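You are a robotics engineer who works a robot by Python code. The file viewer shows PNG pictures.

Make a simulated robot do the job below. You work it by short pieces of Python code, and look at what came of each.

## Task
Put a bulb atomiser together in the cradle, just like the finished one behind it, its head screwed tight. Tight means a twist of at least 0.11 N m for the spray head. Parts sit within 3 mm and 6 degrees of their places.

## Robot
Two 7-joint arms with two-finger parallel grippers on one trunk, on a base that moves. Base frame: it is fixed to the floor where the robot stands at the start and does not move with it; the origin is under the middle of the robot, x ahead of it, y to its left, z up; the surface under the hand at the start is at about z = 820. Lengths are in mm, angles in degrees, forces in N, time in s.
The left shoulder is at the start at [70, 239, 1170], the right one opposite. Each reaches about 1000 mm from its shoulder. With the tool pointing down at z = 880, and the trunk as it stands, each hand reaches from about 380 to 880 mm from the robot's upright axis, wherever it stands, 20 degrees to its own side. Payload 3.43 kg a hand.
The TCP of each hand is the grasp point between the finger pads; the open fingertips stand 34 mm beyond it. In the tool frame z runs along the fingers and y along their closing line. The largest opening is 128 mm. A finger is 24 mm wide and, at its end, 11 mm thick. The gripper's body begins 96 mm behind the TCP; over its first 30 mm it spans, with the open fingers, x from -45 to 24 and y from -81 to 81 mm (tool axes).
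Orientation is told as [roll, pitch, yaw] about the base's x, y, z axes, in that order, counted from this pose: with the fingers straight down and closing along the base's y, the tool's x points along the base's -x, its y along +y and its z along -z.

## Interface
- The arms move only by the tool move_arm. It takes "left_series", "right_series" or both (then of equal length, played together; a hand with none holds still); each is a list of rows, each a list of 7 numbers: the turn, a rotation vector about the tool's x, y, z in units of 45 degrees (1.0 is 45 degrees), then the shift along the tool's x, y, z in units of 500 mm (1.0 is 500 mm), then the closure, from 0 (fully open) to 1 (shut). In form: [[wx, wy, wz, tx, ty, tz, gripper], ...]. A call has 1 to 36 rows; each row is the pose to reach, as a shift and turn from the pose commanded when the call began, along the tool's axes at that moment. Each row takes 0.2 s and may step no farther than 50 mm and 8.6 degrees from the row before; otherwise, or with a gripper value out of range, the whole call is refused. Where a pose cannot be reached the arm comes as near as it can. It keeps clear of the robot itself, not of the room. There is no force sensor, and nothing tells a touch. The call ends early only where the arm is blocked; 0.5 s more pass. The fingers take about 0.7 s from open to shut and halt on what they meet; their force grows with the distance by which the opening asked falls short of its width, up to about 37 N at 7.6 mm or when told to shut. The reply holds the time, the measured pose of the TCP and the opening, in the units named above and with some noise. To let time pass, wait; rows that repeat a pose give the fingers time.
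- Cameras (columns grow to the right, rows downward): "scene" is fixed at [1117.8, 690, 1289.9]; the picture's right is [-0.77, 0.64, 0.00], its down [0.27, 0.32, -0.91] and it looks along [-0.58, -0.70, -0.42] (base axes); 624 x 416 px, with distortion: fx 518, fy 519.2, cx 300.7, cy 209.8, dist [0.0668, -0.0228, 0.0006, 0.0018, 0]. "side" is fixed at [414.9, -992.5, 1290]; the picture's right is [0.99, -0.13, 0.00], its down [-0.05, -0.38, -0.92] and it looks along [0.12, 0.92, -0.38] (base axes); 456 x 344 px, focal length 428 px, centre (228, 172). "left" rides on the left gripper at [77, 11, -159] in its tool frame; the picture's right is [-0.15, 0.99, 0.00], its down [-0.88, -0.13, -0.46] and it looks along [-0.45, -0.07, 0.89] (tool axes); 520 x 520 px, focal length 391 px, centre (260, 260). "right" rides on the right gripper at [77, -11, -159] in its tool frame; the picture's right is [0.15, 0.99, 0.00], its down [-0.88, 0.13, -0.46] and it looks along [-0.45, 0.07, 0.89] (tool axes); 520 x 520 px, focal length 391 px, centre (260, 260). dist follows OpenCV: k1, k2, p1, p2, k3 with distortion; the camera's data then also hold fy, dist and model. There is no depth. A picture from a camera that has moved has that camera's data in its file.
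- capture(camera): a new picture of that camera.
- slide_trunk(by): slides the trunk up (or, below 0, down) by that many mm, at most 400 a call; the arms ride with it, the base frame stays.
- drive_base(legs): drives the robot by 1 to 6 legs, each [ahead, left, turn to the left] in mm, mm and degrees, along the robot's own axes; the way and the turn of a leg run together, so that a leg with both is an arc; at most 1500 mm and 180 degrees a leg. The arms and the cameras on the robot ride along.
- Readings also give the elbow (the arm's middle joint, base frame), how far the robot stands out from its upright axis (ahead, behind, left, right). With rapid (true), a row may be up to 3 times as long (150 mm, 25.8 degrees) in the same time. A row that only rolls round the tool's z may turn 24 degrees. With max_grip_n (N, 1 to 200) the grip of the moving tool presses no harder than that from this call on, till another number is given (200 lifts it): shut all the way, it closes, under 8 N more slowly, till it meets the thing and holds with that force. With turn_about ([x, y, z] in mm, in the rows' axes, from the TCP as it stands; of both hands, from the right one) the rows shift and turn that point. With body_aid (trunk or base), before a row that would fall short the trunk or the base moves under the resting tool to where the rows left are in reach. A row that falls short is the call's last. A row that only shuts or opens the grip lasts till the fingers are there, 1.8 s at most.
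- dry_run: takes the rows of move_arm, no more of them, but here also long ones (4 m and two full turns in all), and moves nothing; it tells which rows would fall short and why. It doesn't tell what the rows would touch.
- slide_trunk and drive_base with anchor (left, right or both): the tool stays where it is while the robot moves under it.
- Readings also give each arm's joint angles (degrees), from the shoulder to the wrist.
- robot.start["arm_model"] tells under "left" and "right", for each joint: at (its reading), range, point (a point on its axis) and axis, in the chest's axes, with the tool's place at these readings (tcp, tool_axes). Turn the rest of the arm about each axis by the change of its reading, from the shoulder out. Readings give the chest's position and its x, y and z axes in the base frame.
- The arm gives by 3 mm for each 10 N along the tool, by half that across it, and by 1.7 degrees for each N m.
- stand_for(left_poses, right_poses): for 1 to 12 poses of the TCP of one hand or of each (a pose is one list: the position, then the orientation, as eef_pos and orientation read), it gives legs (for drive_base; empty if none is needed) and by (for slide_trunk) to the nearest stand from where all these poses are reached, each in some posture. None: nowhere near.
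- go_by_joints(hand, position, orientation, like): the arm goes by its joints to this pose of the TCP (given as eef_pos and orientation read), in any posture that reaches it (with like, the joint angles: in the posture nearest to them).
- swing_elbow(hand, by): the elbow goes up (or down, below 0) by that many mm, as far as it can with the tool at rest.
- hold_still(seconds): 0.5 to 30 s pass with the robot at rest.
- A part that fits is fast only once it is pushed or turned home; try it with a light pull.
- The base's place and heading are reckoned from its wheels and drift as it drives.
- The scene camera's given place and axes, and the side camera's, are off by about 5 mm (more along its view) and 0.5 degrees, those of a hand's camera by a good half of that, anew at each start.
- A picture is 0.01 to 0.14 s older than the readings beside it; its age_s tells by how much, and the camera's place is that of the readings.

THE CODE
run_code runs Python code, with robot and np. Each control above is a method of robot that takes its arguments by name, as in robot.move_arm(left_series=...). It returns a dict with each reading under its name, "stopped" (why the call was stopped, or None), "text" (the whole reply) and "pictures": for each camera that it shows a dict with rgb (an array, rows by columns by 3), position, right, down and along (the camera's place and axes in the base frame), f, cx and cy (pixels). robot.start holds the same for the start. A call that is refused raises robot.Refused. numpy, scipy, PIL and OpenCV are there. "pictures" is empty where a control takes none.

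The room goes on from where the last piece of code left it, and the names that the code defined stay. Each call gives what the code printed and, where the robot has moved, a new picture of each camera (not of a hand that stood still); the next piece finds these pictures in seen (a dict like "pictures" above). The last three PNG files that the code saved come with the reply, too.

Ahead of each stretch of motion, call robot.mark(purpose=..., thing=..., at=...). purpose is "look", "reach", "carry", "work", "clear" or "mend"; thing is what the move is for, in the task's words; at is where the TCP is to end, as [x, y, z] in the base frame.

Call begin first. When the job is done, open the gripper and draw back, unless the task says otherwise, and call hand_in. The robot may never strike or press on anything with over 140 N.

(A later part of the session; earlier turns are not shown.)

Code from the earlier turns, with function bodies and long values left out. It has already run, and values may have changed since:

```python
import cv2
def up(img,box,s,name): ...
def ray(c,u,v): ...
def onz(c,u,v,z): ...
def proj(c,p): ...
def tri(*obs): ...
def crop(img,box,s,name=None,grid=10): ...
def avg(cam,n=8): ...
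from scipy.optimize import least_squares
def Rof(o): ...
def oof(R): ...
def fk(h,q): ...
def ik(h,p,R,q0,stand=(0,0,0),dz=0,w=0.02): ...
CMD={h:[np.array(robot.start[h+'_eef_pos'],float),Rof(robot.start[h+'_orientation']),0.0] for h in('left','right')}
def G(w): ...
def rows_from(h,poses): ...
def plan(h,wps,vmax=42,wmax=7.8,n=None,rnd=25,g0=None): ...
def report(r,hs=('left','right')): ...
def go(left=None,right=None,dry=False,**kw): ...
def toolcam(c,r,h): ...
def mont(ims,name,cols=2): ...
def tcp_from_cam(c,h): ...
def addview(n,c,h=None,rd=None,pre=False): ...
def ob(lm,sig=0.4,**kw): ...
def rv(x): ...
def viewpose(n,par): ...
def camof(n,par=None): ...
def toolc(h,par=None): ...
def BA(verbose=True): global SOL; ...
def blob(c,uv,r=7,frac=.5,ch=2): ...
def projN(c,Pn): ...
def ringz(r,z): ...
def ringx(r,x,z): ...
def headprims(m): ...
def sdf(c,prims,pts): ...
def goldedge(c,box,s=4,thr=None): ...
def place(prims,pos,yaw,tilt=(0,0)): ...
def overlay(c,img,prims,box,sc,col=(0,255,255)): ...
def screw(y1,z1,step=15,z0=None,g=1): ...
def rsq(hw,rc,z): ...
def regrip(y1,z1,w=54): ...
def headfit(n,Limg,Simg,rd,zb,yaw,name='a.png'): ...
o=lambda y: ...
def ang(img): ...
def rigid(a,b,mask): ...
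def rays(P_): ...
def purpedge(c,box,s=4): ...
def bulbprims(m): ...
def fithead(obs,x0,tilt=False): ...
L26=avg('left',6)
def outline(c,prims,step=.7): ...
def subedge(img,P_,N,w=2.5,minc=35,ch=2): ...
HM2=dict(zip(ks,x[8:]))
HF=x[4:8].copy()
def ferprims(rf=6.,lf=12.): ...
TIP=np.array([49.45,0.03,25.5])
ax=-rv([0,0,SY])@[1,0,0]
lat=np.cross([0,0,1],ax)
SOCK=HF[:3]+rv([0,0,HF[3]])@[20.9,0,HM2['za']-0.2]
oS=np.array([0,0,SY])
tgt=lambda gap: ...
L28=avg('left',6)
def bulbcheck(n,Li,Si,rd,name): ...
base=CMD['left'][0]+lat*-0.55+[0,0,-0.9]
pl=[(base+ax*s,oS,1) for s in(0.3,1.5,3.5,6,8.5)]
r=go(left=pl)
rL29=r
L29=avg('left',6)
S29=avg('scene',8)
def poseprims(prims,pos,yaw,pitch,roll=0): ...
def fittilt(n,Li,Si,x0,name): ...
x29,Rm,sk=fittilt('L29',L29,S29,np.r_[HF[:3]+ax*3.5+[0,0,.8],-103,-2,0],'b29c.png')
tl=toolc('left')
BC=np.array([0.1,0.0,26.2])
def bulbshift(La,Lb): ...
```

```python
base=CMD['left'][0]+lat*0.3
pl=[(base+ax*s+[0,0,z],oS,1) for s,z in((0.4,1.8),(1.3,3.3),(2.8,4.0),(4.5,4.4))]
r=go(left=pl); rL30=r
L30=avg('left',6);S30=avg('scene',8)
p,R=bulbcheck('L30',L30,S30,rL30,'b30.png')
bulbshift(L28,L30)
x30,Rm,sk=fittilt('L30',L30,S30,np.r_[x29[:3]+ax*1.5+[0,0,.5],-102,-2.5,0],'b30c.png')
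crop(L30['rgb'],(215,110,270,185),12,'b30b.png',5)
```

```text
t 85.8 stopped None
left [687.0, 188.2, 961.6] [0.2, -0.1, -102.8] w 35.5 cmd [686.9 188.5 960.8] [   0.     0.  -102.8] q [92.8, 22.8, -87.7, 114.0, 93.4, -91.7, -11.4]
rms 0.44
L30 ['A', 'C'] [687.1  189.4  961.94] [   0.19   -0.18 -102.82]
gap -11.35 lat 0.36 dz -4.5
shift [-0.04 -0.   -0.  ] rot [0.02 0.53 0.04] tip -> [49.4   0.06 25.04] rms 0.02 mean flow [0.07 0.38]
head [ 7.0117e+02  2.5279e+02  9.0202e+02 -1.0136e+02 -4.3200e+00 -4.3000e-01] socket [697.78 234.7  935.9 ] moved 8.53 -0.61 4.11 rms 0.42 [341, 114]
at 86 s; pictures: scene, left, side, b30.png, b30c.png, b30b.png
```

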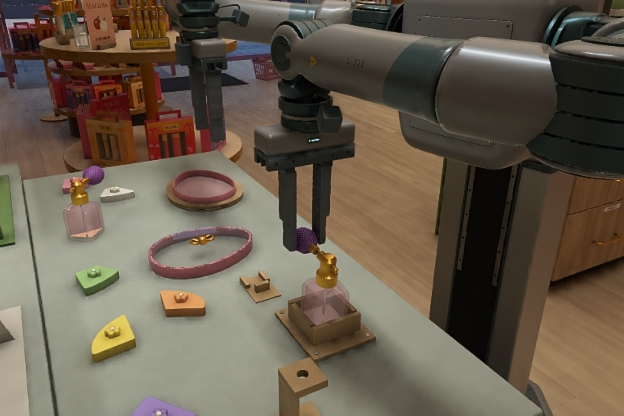

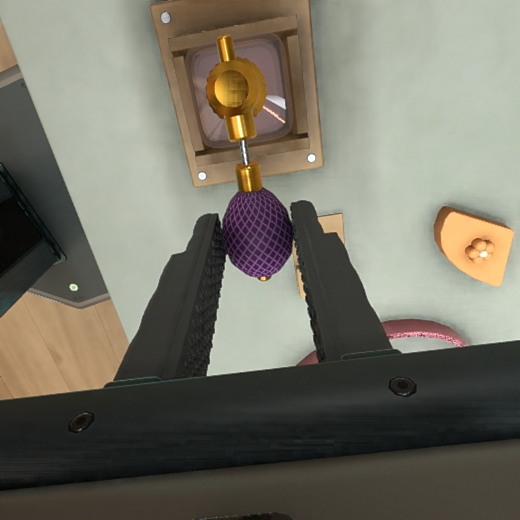

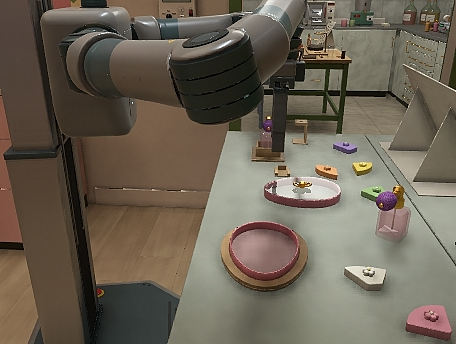

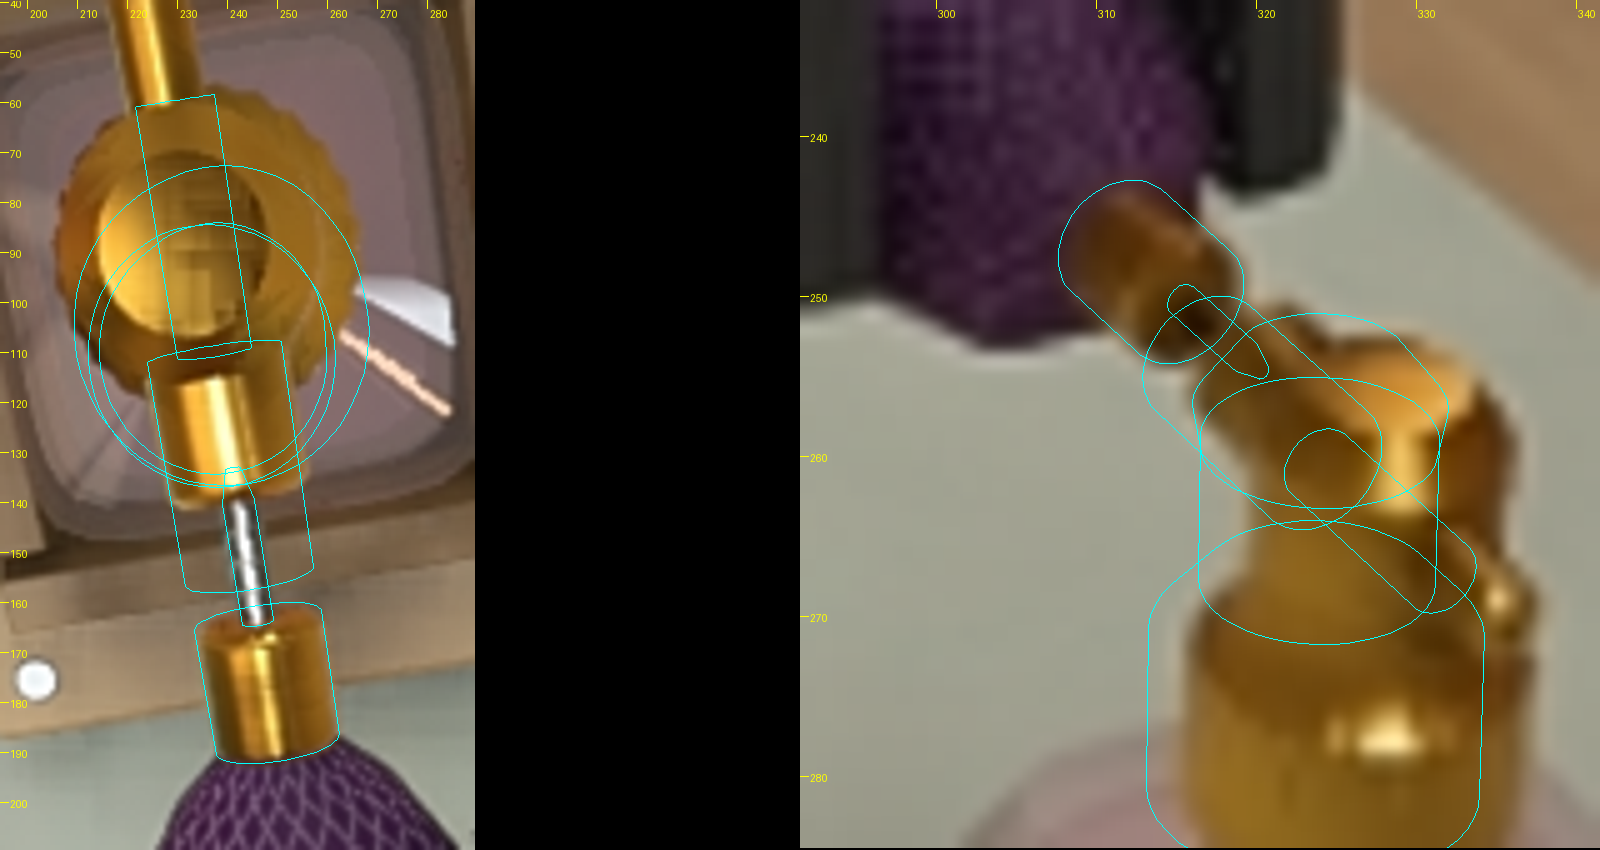

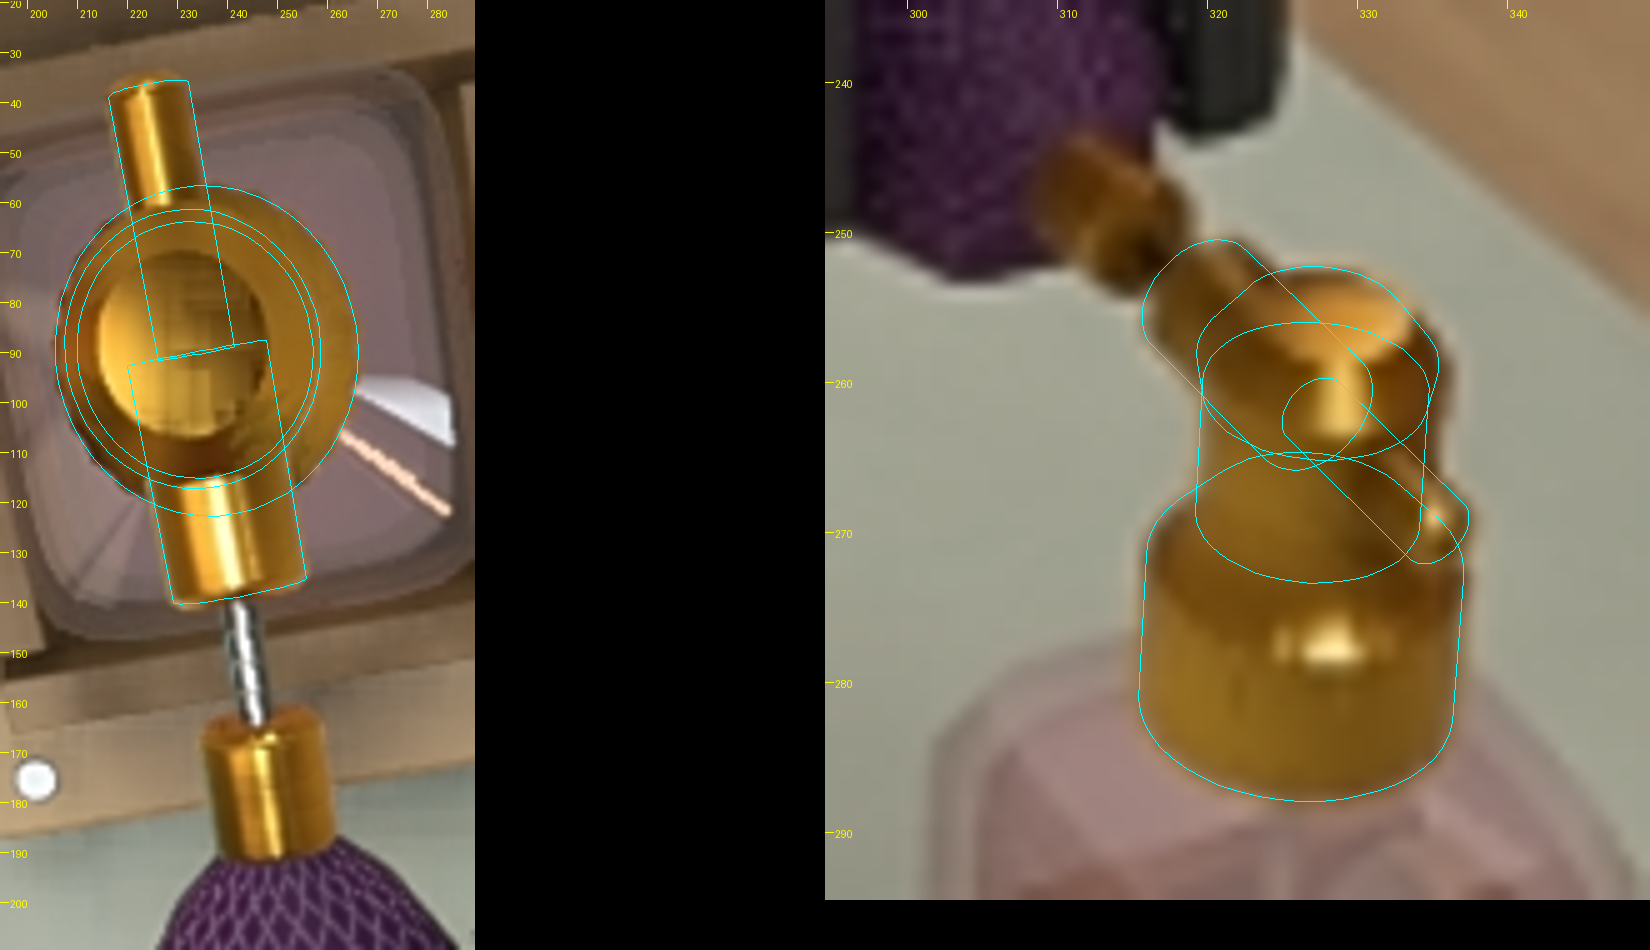

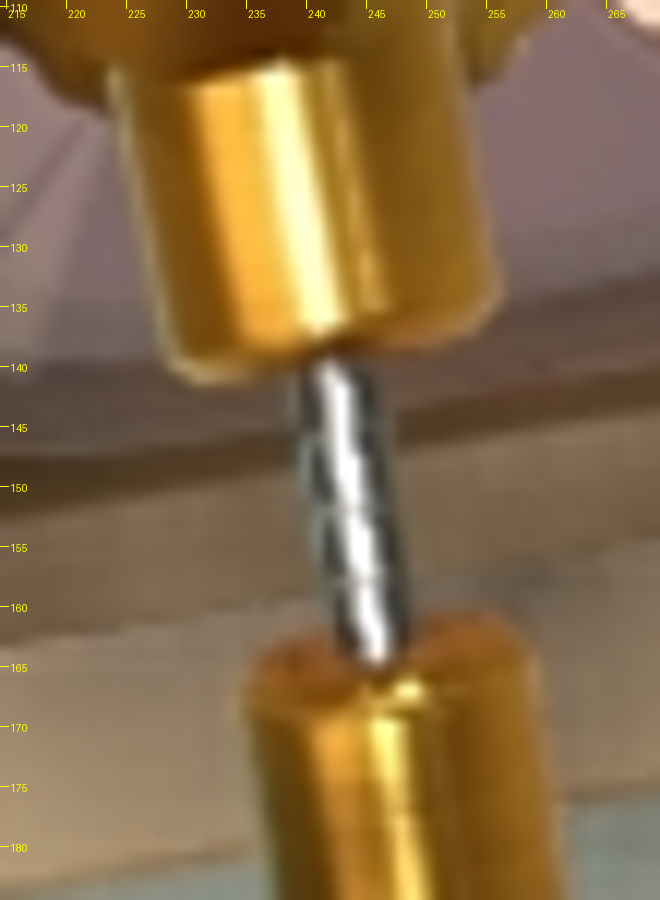

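```python
TIPn=np.array([49.4,0.06,25.04])
pc,Rc=CMD['left'][0].copy(),CMD['left'][1].copy()
tipw=pc+Rc@TIPn
TILT=4.6
a2=ax*np.cos(np.radians(TILT))-np.array([0,0,np.sin(np.radians(TILT))])
def posed(ang,s,base=tipw):
    Rn=rv(lat*ang)@Rc; t=base+a2*s; return (t-Rn@TIPn,oof(Rn),1)
print((rv(lat*5)@ax).round(3),a2.round(3))
pl=[posed(a,s) for a,s in((1.5,.3),(3.5,.8),(5.1,1.6),(5.1,3.2),(5.1,5.0))]
r=go(left=pl); rL31=r
L31=avg('left',6);S31=avg('scene',8)
p,R=bulbcheck('L31',L31,S31,rL31,'b31.png')
bulbshift(L28,L31)
x31,Rm,sk=fittilt('L31',L31,S31,x30,'b31c.png')
crop(L31['rgb'],(215,110,270,185),12,'b31b.png',5)
print('lag',(CMD['left'][0]-p)@a2,(CMD['left'][0]-p)@lat,(CMD['left'][0]-p)[2])
```

```text
[ 0.221  0.971 -0.087] [ 0.221  0.972 -0.08 ]
t 87.1 stopped None
left [688.5, 197.3, 965.7] [0.0, -5.3, -103.0] w 35.5 cmd [688.5 195.7 964.7] [   0.    -5.1 -102.8] q [91.4, 26.4, -85.3, 115.0, 94.3, -89.0, -14.1]
rms 0.44
L31 ['A', 'C'] [688.31 196.65 965.78] [ 5.0000e-02 -5.3100e+00 -1.0292e+02]
gap -16.2 lat -0.05 dz -4.03
shift [-0.   -0.    0.03] rot [ 0.02 -0.26  0.05] tip -> [49.45  0.07 25.76] rms 0.01 mean flow [-0.   -0.17]
head [ 7.0078e+02  2.5226e+02  9.0179e+02 -1.0118e+02 -5.2600e+00  1.9000e-01] socket [697.21 234.78 935.96] moved 8.48 -0.04 4.18 rms 0.39 [323, 118]
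lag -0.7794814018690176 -0.4159625347110349 -1.1070732786054123
at 87 s; pictures: scene, left, side, b31.png, b31c.png, b31b.png
```

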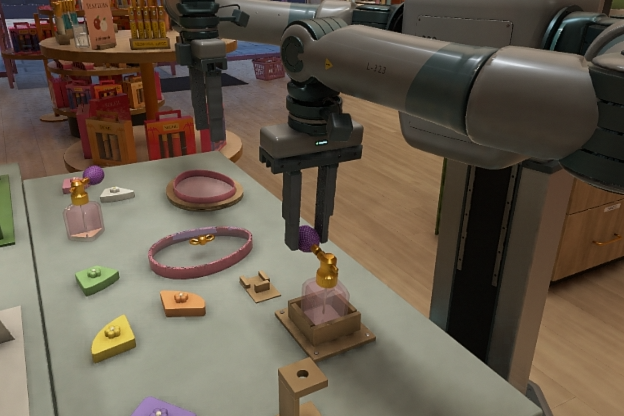

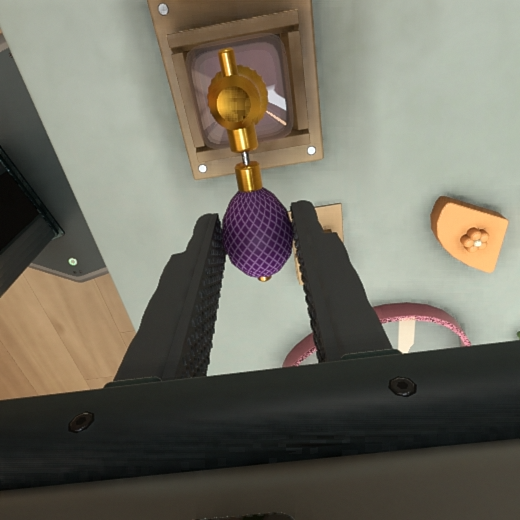

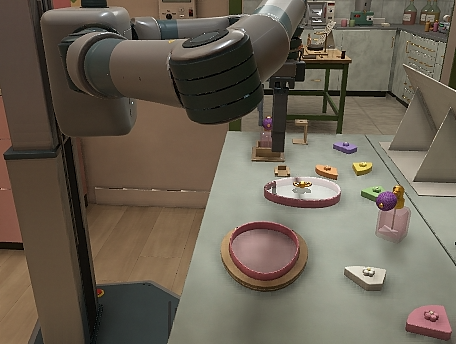

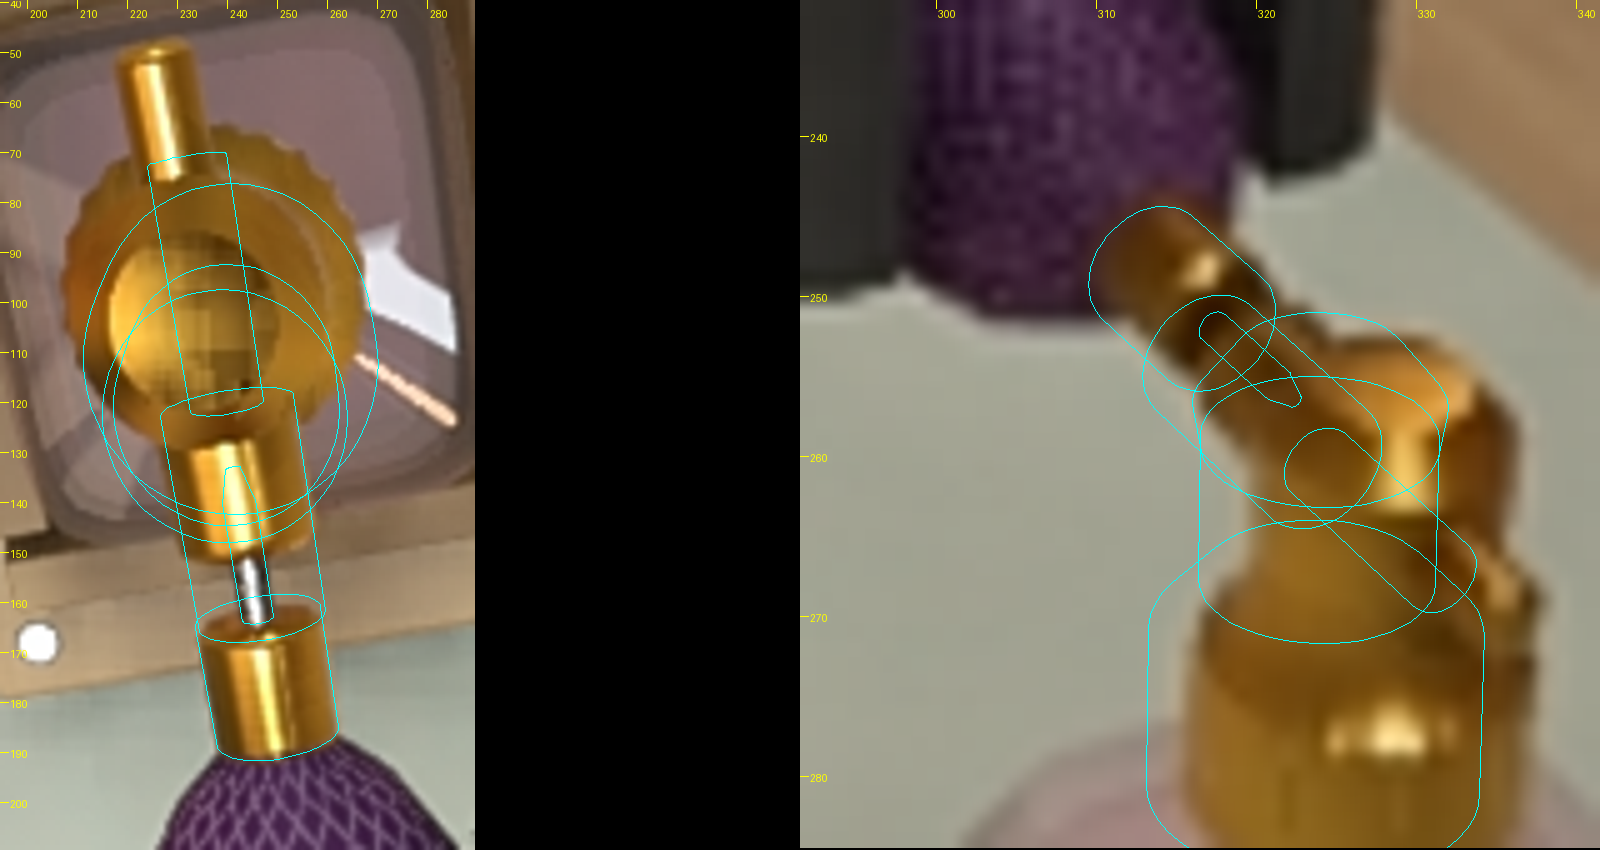

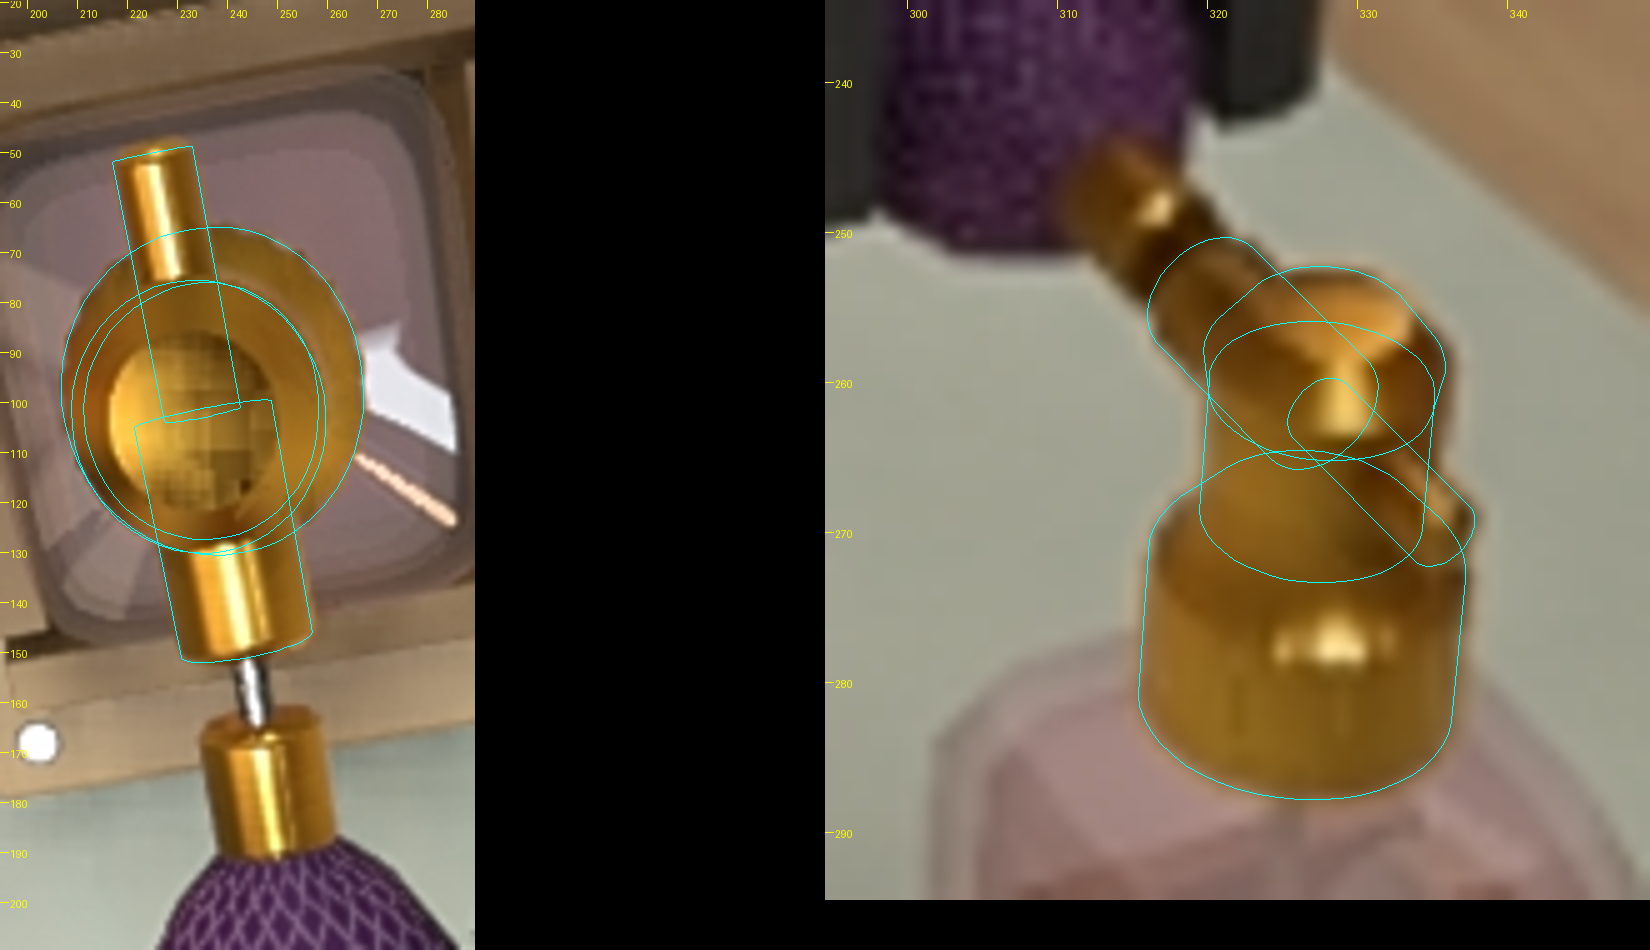

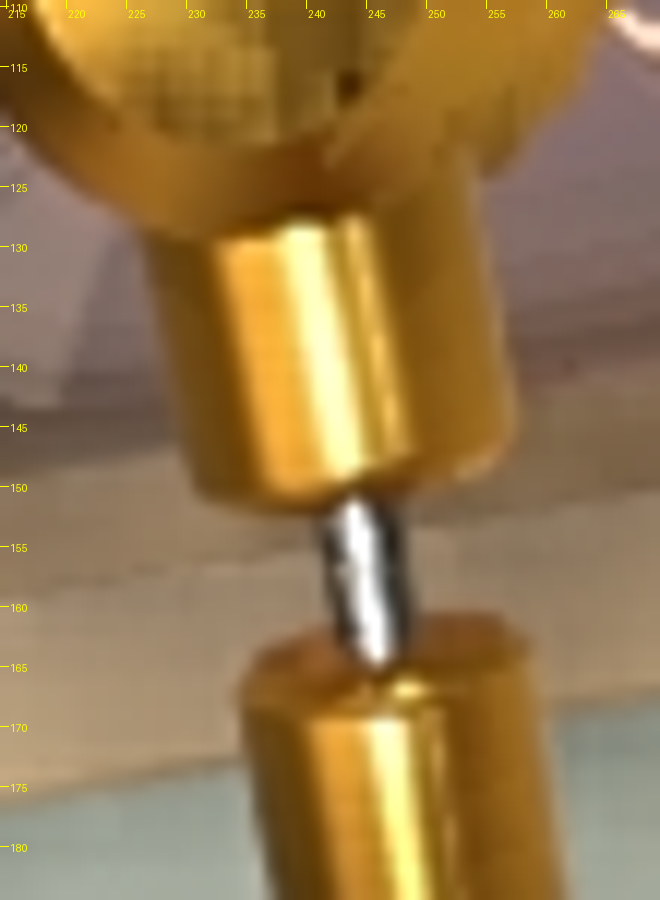

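```python
pl=[posed(5.1,s) for s in(6.8,9,11,12.2,12.8)]
r=go(left=pl); rL32=r
L32=avg('left',6);S32=avg('scene',8)
p,R=bulbcheck('L32',L32,S32,rL32,'b32.png')
bulbshift(L28,L32)
x32,Rm,sk=fittilt('L32',L32,S32,x31,'b32c.png')
crop(L32['rgb'],(215,125,270,200),12,'b32b.png',5)
print('lag',(CMD['left'][0]-p)@a2,(CMD['left'][0]-p)@lat,(CMD['left'][0]-p)[2])
```

```text
t 88.3 stopped None
left [688.3, 202.0, 965.2] [0.1, -5.5, -102.8] w 35.5 cmd [690.2 203.3 964.1] [   0.    -5.1 -102.8] q [91.2, 27.3, -85.2, 115.1, 94.3, -89.0, -14.8]
rms 0.44
L32 ['A', 'C'] [689.83 202.62 965.3 ] [   0.12   -5.44 -102.79]
gap -22.29 lat 0.05 dz -3.44
shift [-0.   -0.    0.04] rot [ 0.01 -0.33  0.05] tip -> [49.45  0.07 25.82] rms 0.02 mean flow [-0.01 -0.21]
head [ 7.0081e+02  2.5247e+02  9.0184e+02 -1.0139e+02 -6.0000e+00  2.8000e-01] socket [697.22 235.45 936.24] moved 9.13 0.11 4.45 rms 0.35 [318, 118]
lag 0.8436169273895896 -0.2495392878351804 -1.2435143638042518
at 88 s; pictures: scene, left, side, b32.png, b32c.png, b32b.png
```

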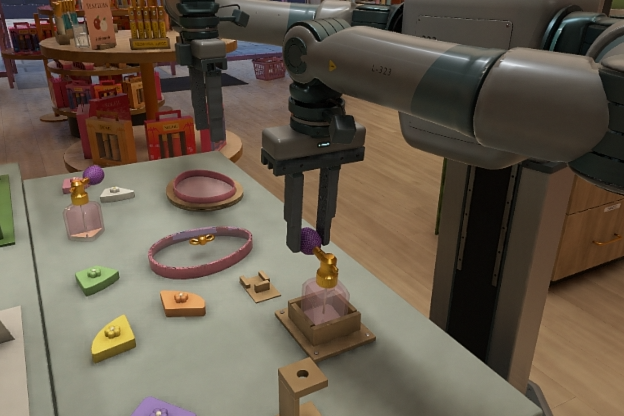

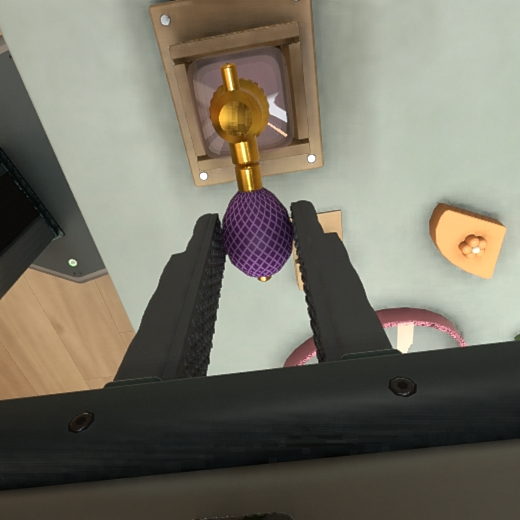

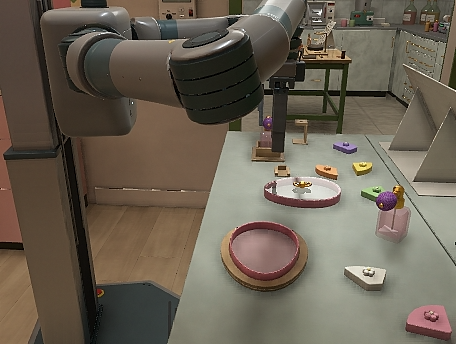

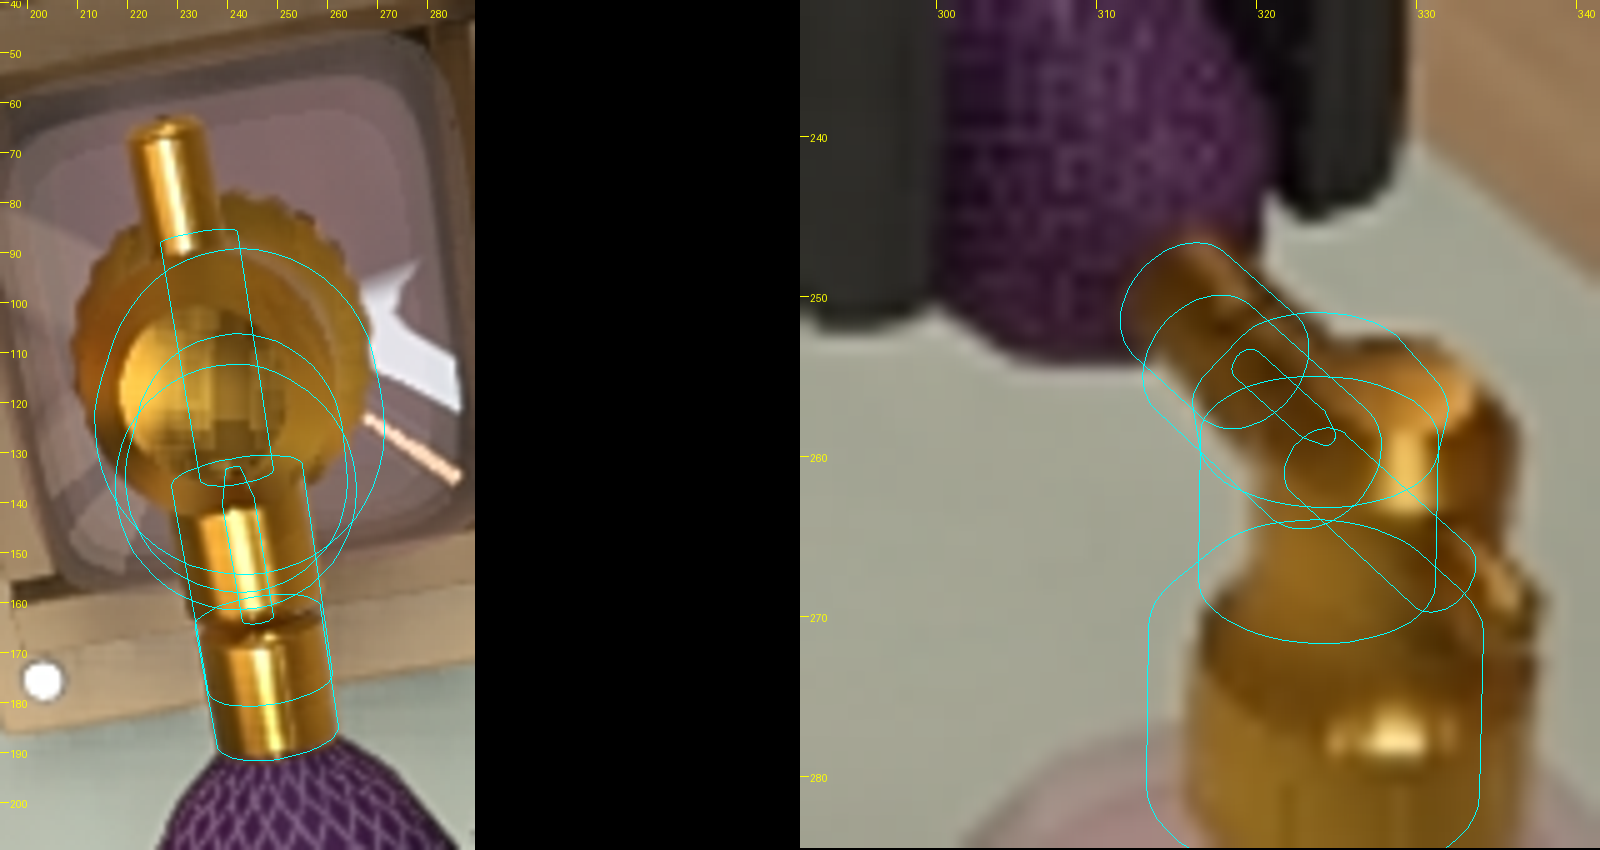

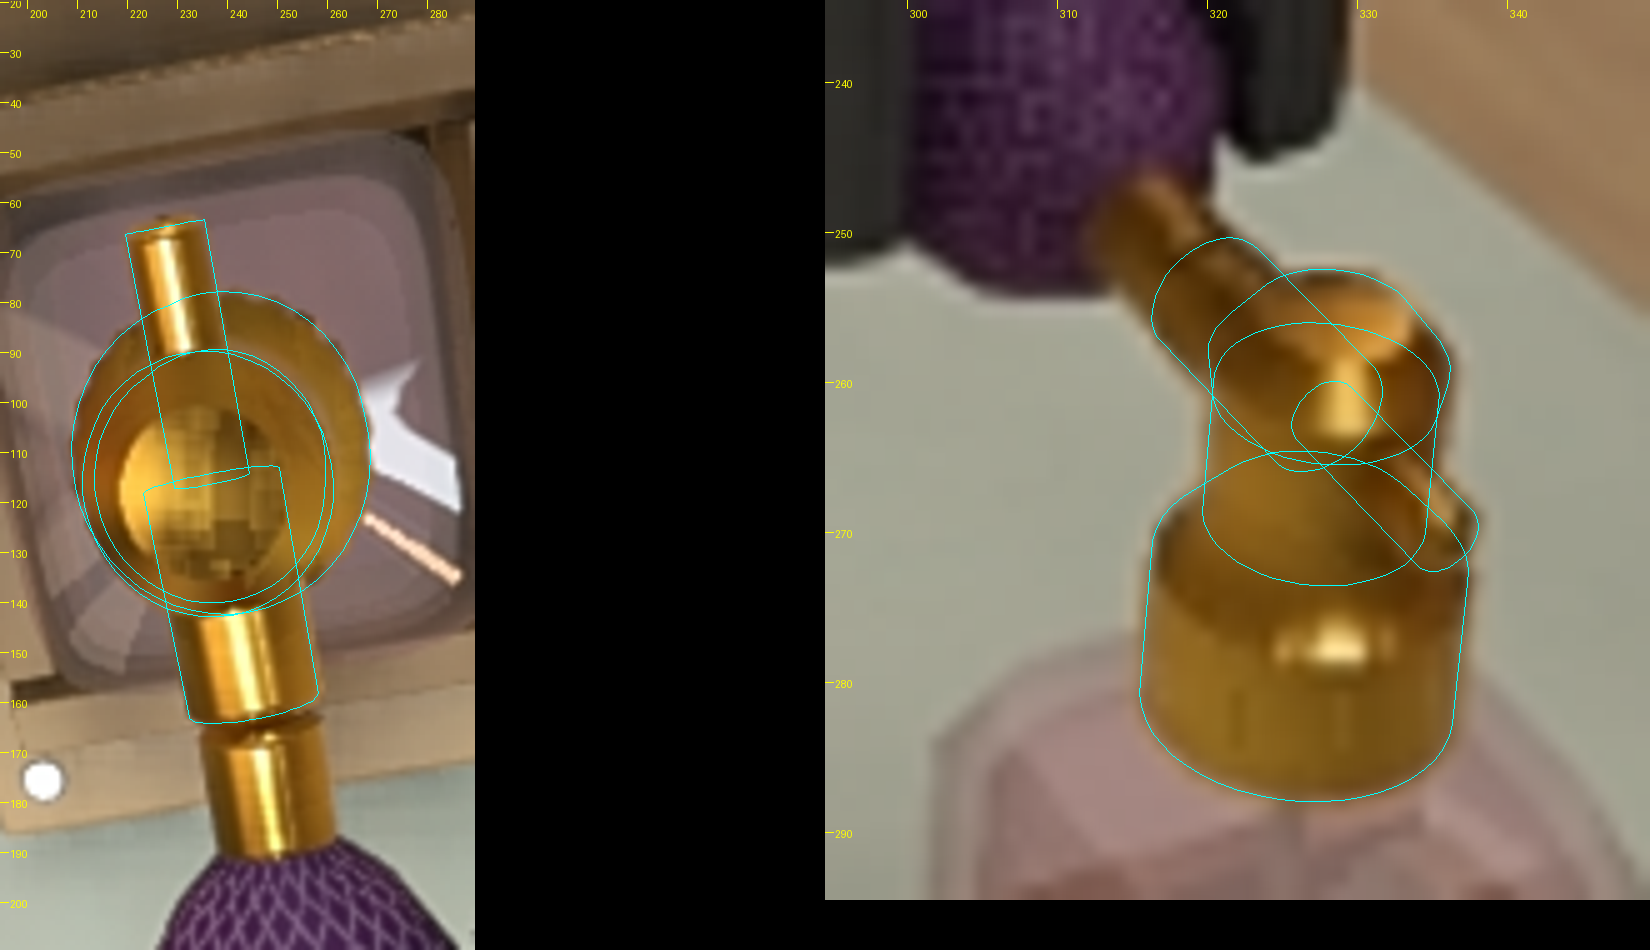

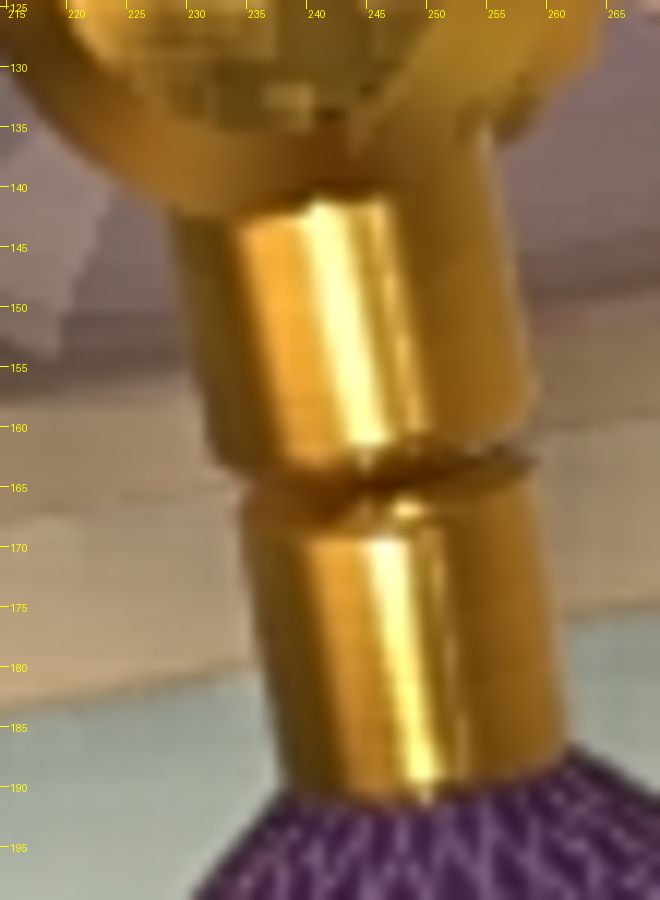

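```python
pl=[posed(5.1,s) for s in(13.4,13.9)]
r=go(left=pl); rL33=r
L33=avg('left',6);S33=avg('scene',8)
p,R=bulbcheck('L33',L33,S33,rL33,'b33.png')
bulbshift(L28,L33)
print('lag',(CMD['left'][0]-p)@a2,(CMD['left'][0]-p)@lat,(CMD['left'][0]-p)[2])
def shift(La,Lb,box):
    a=cv2.cvtColor(La['rgb'],cv2.COLOR_RGB2GRAY).astype(np.float32);b=cv2.cvtColor(Lb['rgb'],cv2.COLOR_RGB2GRAY).astype(np.float32)
    t=a[box[1]:box[3],box[0]:box[2]]; W=np.array([[1,0,box[0]],[0,1,box[1]]],np.float32)
    cc,W=cv2.findTransformECC(t,b,W,cv2.MOTION_TRANSLATION,(3,100,1e-6),None,1); return (W[:,2]-box[:2]).round(2),round(cc,3)
print('socket',shift(L32,L33,(230,136,258,163)),'nozzle',shift(L32,L33,(216,58,240,95)),'ferrule',shift(L32,L33,(236,166,260,195)))
mont([crop(x['rgb'],(215,125,270,200),12,None,5) for x in(L32,L33)],'b33b.png')
```

```text
t 88.9 stopped None
left [688.3, 202.1, 965.2] [0.1, -5.5, -102.8] w 35.5 cmd [690.5 204.4 964. ] [   0.    -5.1 -102.8] q [91.2, 27.4, -85.2, 115.1, 94.3, -88.9, -14.9]
rms 0.44
L33 ['A', 'C'] [689.83 202.72 965.31] [   0.12   -5.47 -102.79]
gap -22.38 lat 0.02 dz -3.43
shift [ 0.   -0.    0.03] rot [ 0.01 -0.32  0.05] tip -> [49.46  0.07 25.8 ] rms 0.01 mean flow [-0.01 -0.21]
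lag 1.8489737179875978 -0.2784745330010938 -1.3465221242619236
socket (array([-0.01, -0.02]), 1.0) nozzle (array([0.  , 0.01]), 1.0) ferrule (array([-0.02,  0.  ]), 1.0)
at 89 s; pictures: scene, side, b33.png, b33b.png
```

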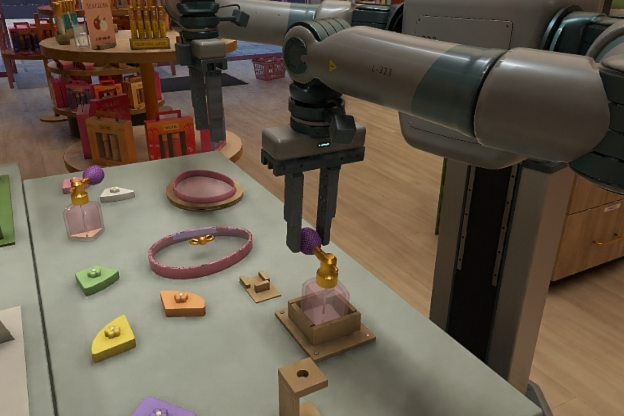

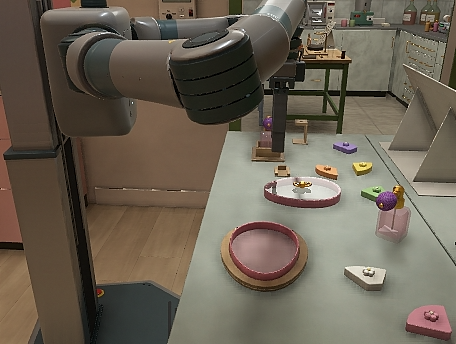

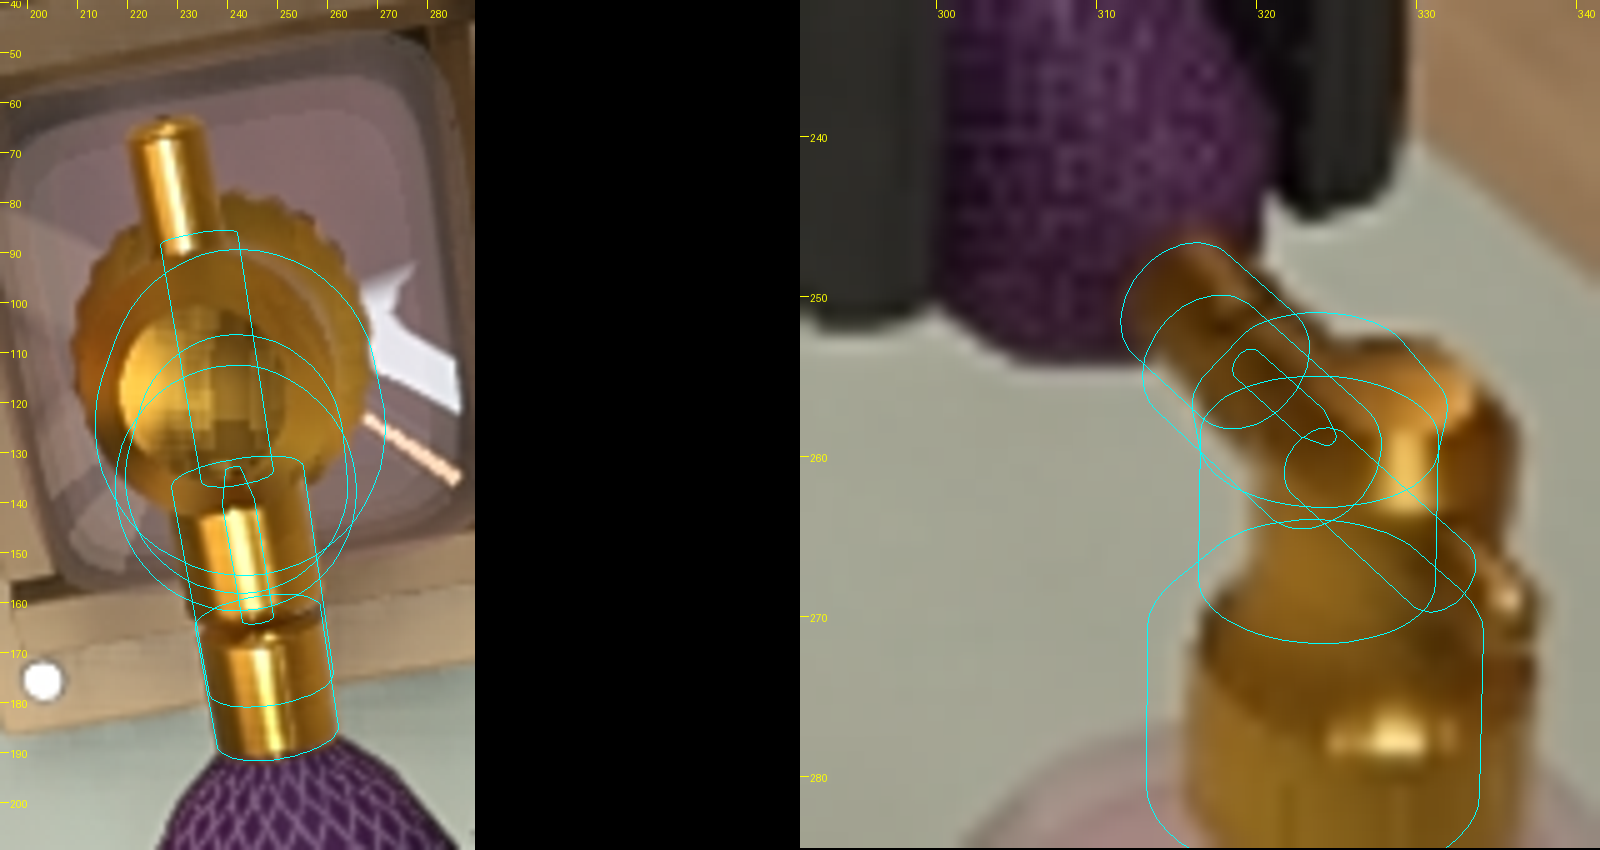

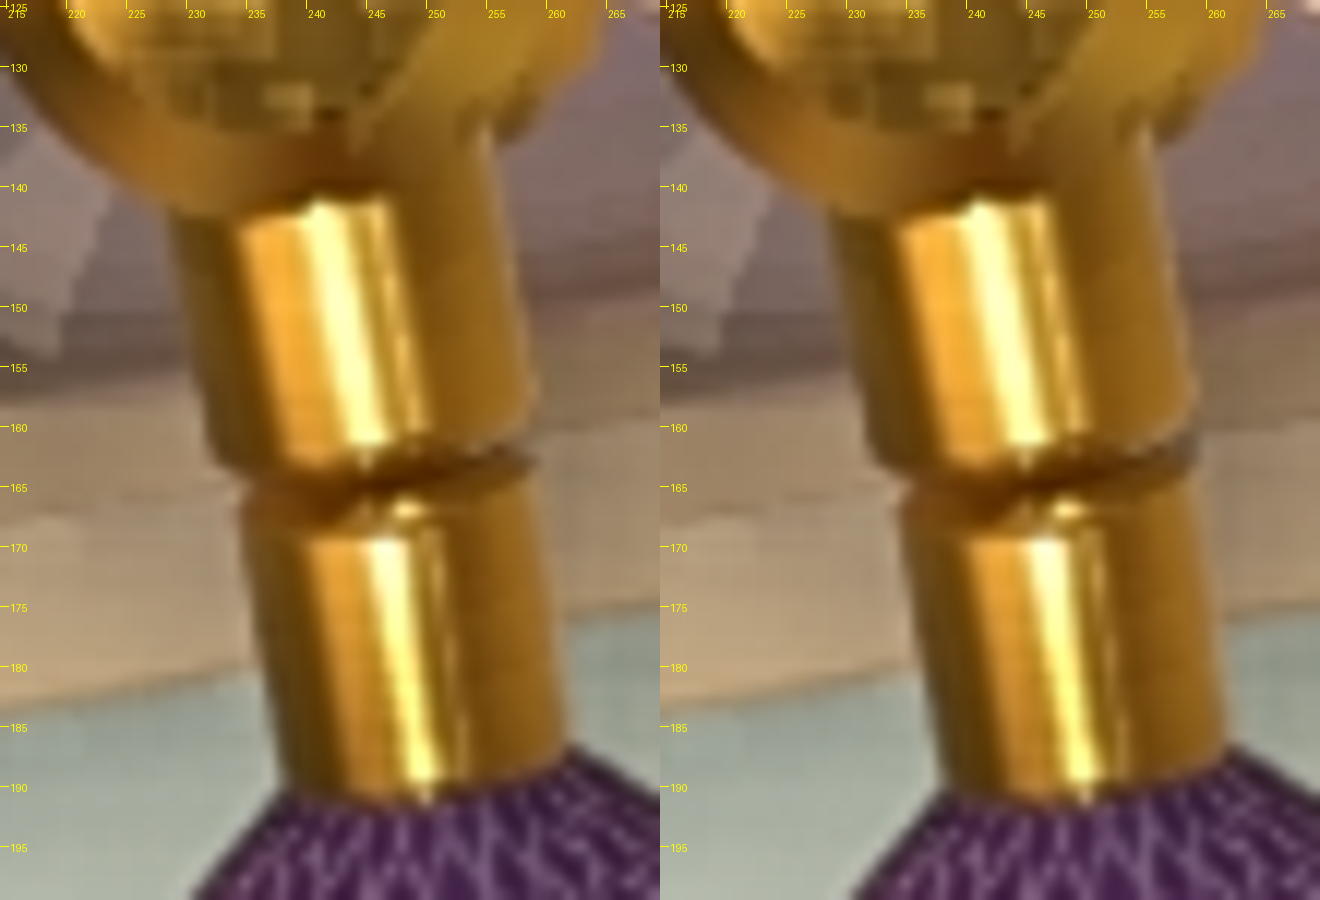

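```python
robot.mark(purpose='work',thing='stand the bottle upright and try the bulb with a light pull',at=tgt(-11).round(1).tolist())
t0=tipw+a2*11.3     # commanded tip at which the press is just off
def back(k,extra=0):
    Rn=rv(lat*5.1*(1-k))@Rc; t=t0-ax*(9.0*k+extra)-np.array([0,0,3.5*k]); return (t-Rn@TIPn,oof(Rn),1)
pl=[back(0),back(.2),back(.5),back(.8),back(1),back(1,1.2),back(1,2.2)]
r=go(left=pl); rL34=r
L34=avg('left',6);S34=avg('scene',8)
p,R=bulbcheck('L34',L34,S34,rL34,'b34.png')
bulbshift(L28,L34)
print('socket',shift(L33,L34,(230,136,258,163)),'nozzle',shift(L33,L34,(216,58,240,95)),'ferrule',shift(L33,L34,(236,166,260,195)))
x34,Rm,sk=fittilt('L34',L34,S34,np.r_[HF[:3]-ax*1.3,-102,.8,0],'b34c.png')
mont([crop(x['rgb'],(215,125,270,200),12,None,5) for x in(L33,L34)],'b34b.png')
print('lag',(CMD['left'][0]-p)@ax,(CMD['left'][0]-p)@lat,(CMD['left'][0]-p)[2])
```

```text
t 90.5 stopped None
left [686.1, 189.7, 957.7] [-0.3, 0.0, -102.5] w 35.5 cmd [686.9 188.5 956.4] [   0.     0.  -102.8] q [92.3, 22.6, -87.7, 113.5, 93.3, -92.1, -11.5]
rms 0.44
L34 ['A', 'C'] [687.2  190.22 957.43] [-3.300e-01  1.000e-02 -1.025e+02]
gap -12.26 lat -0.23 dz -0.15
shift [-0.03 -0.    0.01] rot [0.01 0.15 0.02] tip -> [49.42  0.05 25.38] rms 0.01 mean flow [0.03 0.14]
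socket (array([0.3 , 0.45]), 0.958) nozzle (array([ 2.92, -0.44]), 0.968) ferrule (array([-0.13, -0.08]), 0.954)
head [ 6.9948e+02  2.4642e+02  8.9957e+02 -1.0311e+02  6.6000e-01 -2.5000e-01] socket [694.79 225.66 931.72] moved -0.94 0.3 -0.06 rms 0.44 [324, 110]
lag -1.6921079537634365 -0.07357126899231044 -1.0487718032233033
at 91 s; pictures: scene, left, side, b34.png, b34c.png, b34b.png
```

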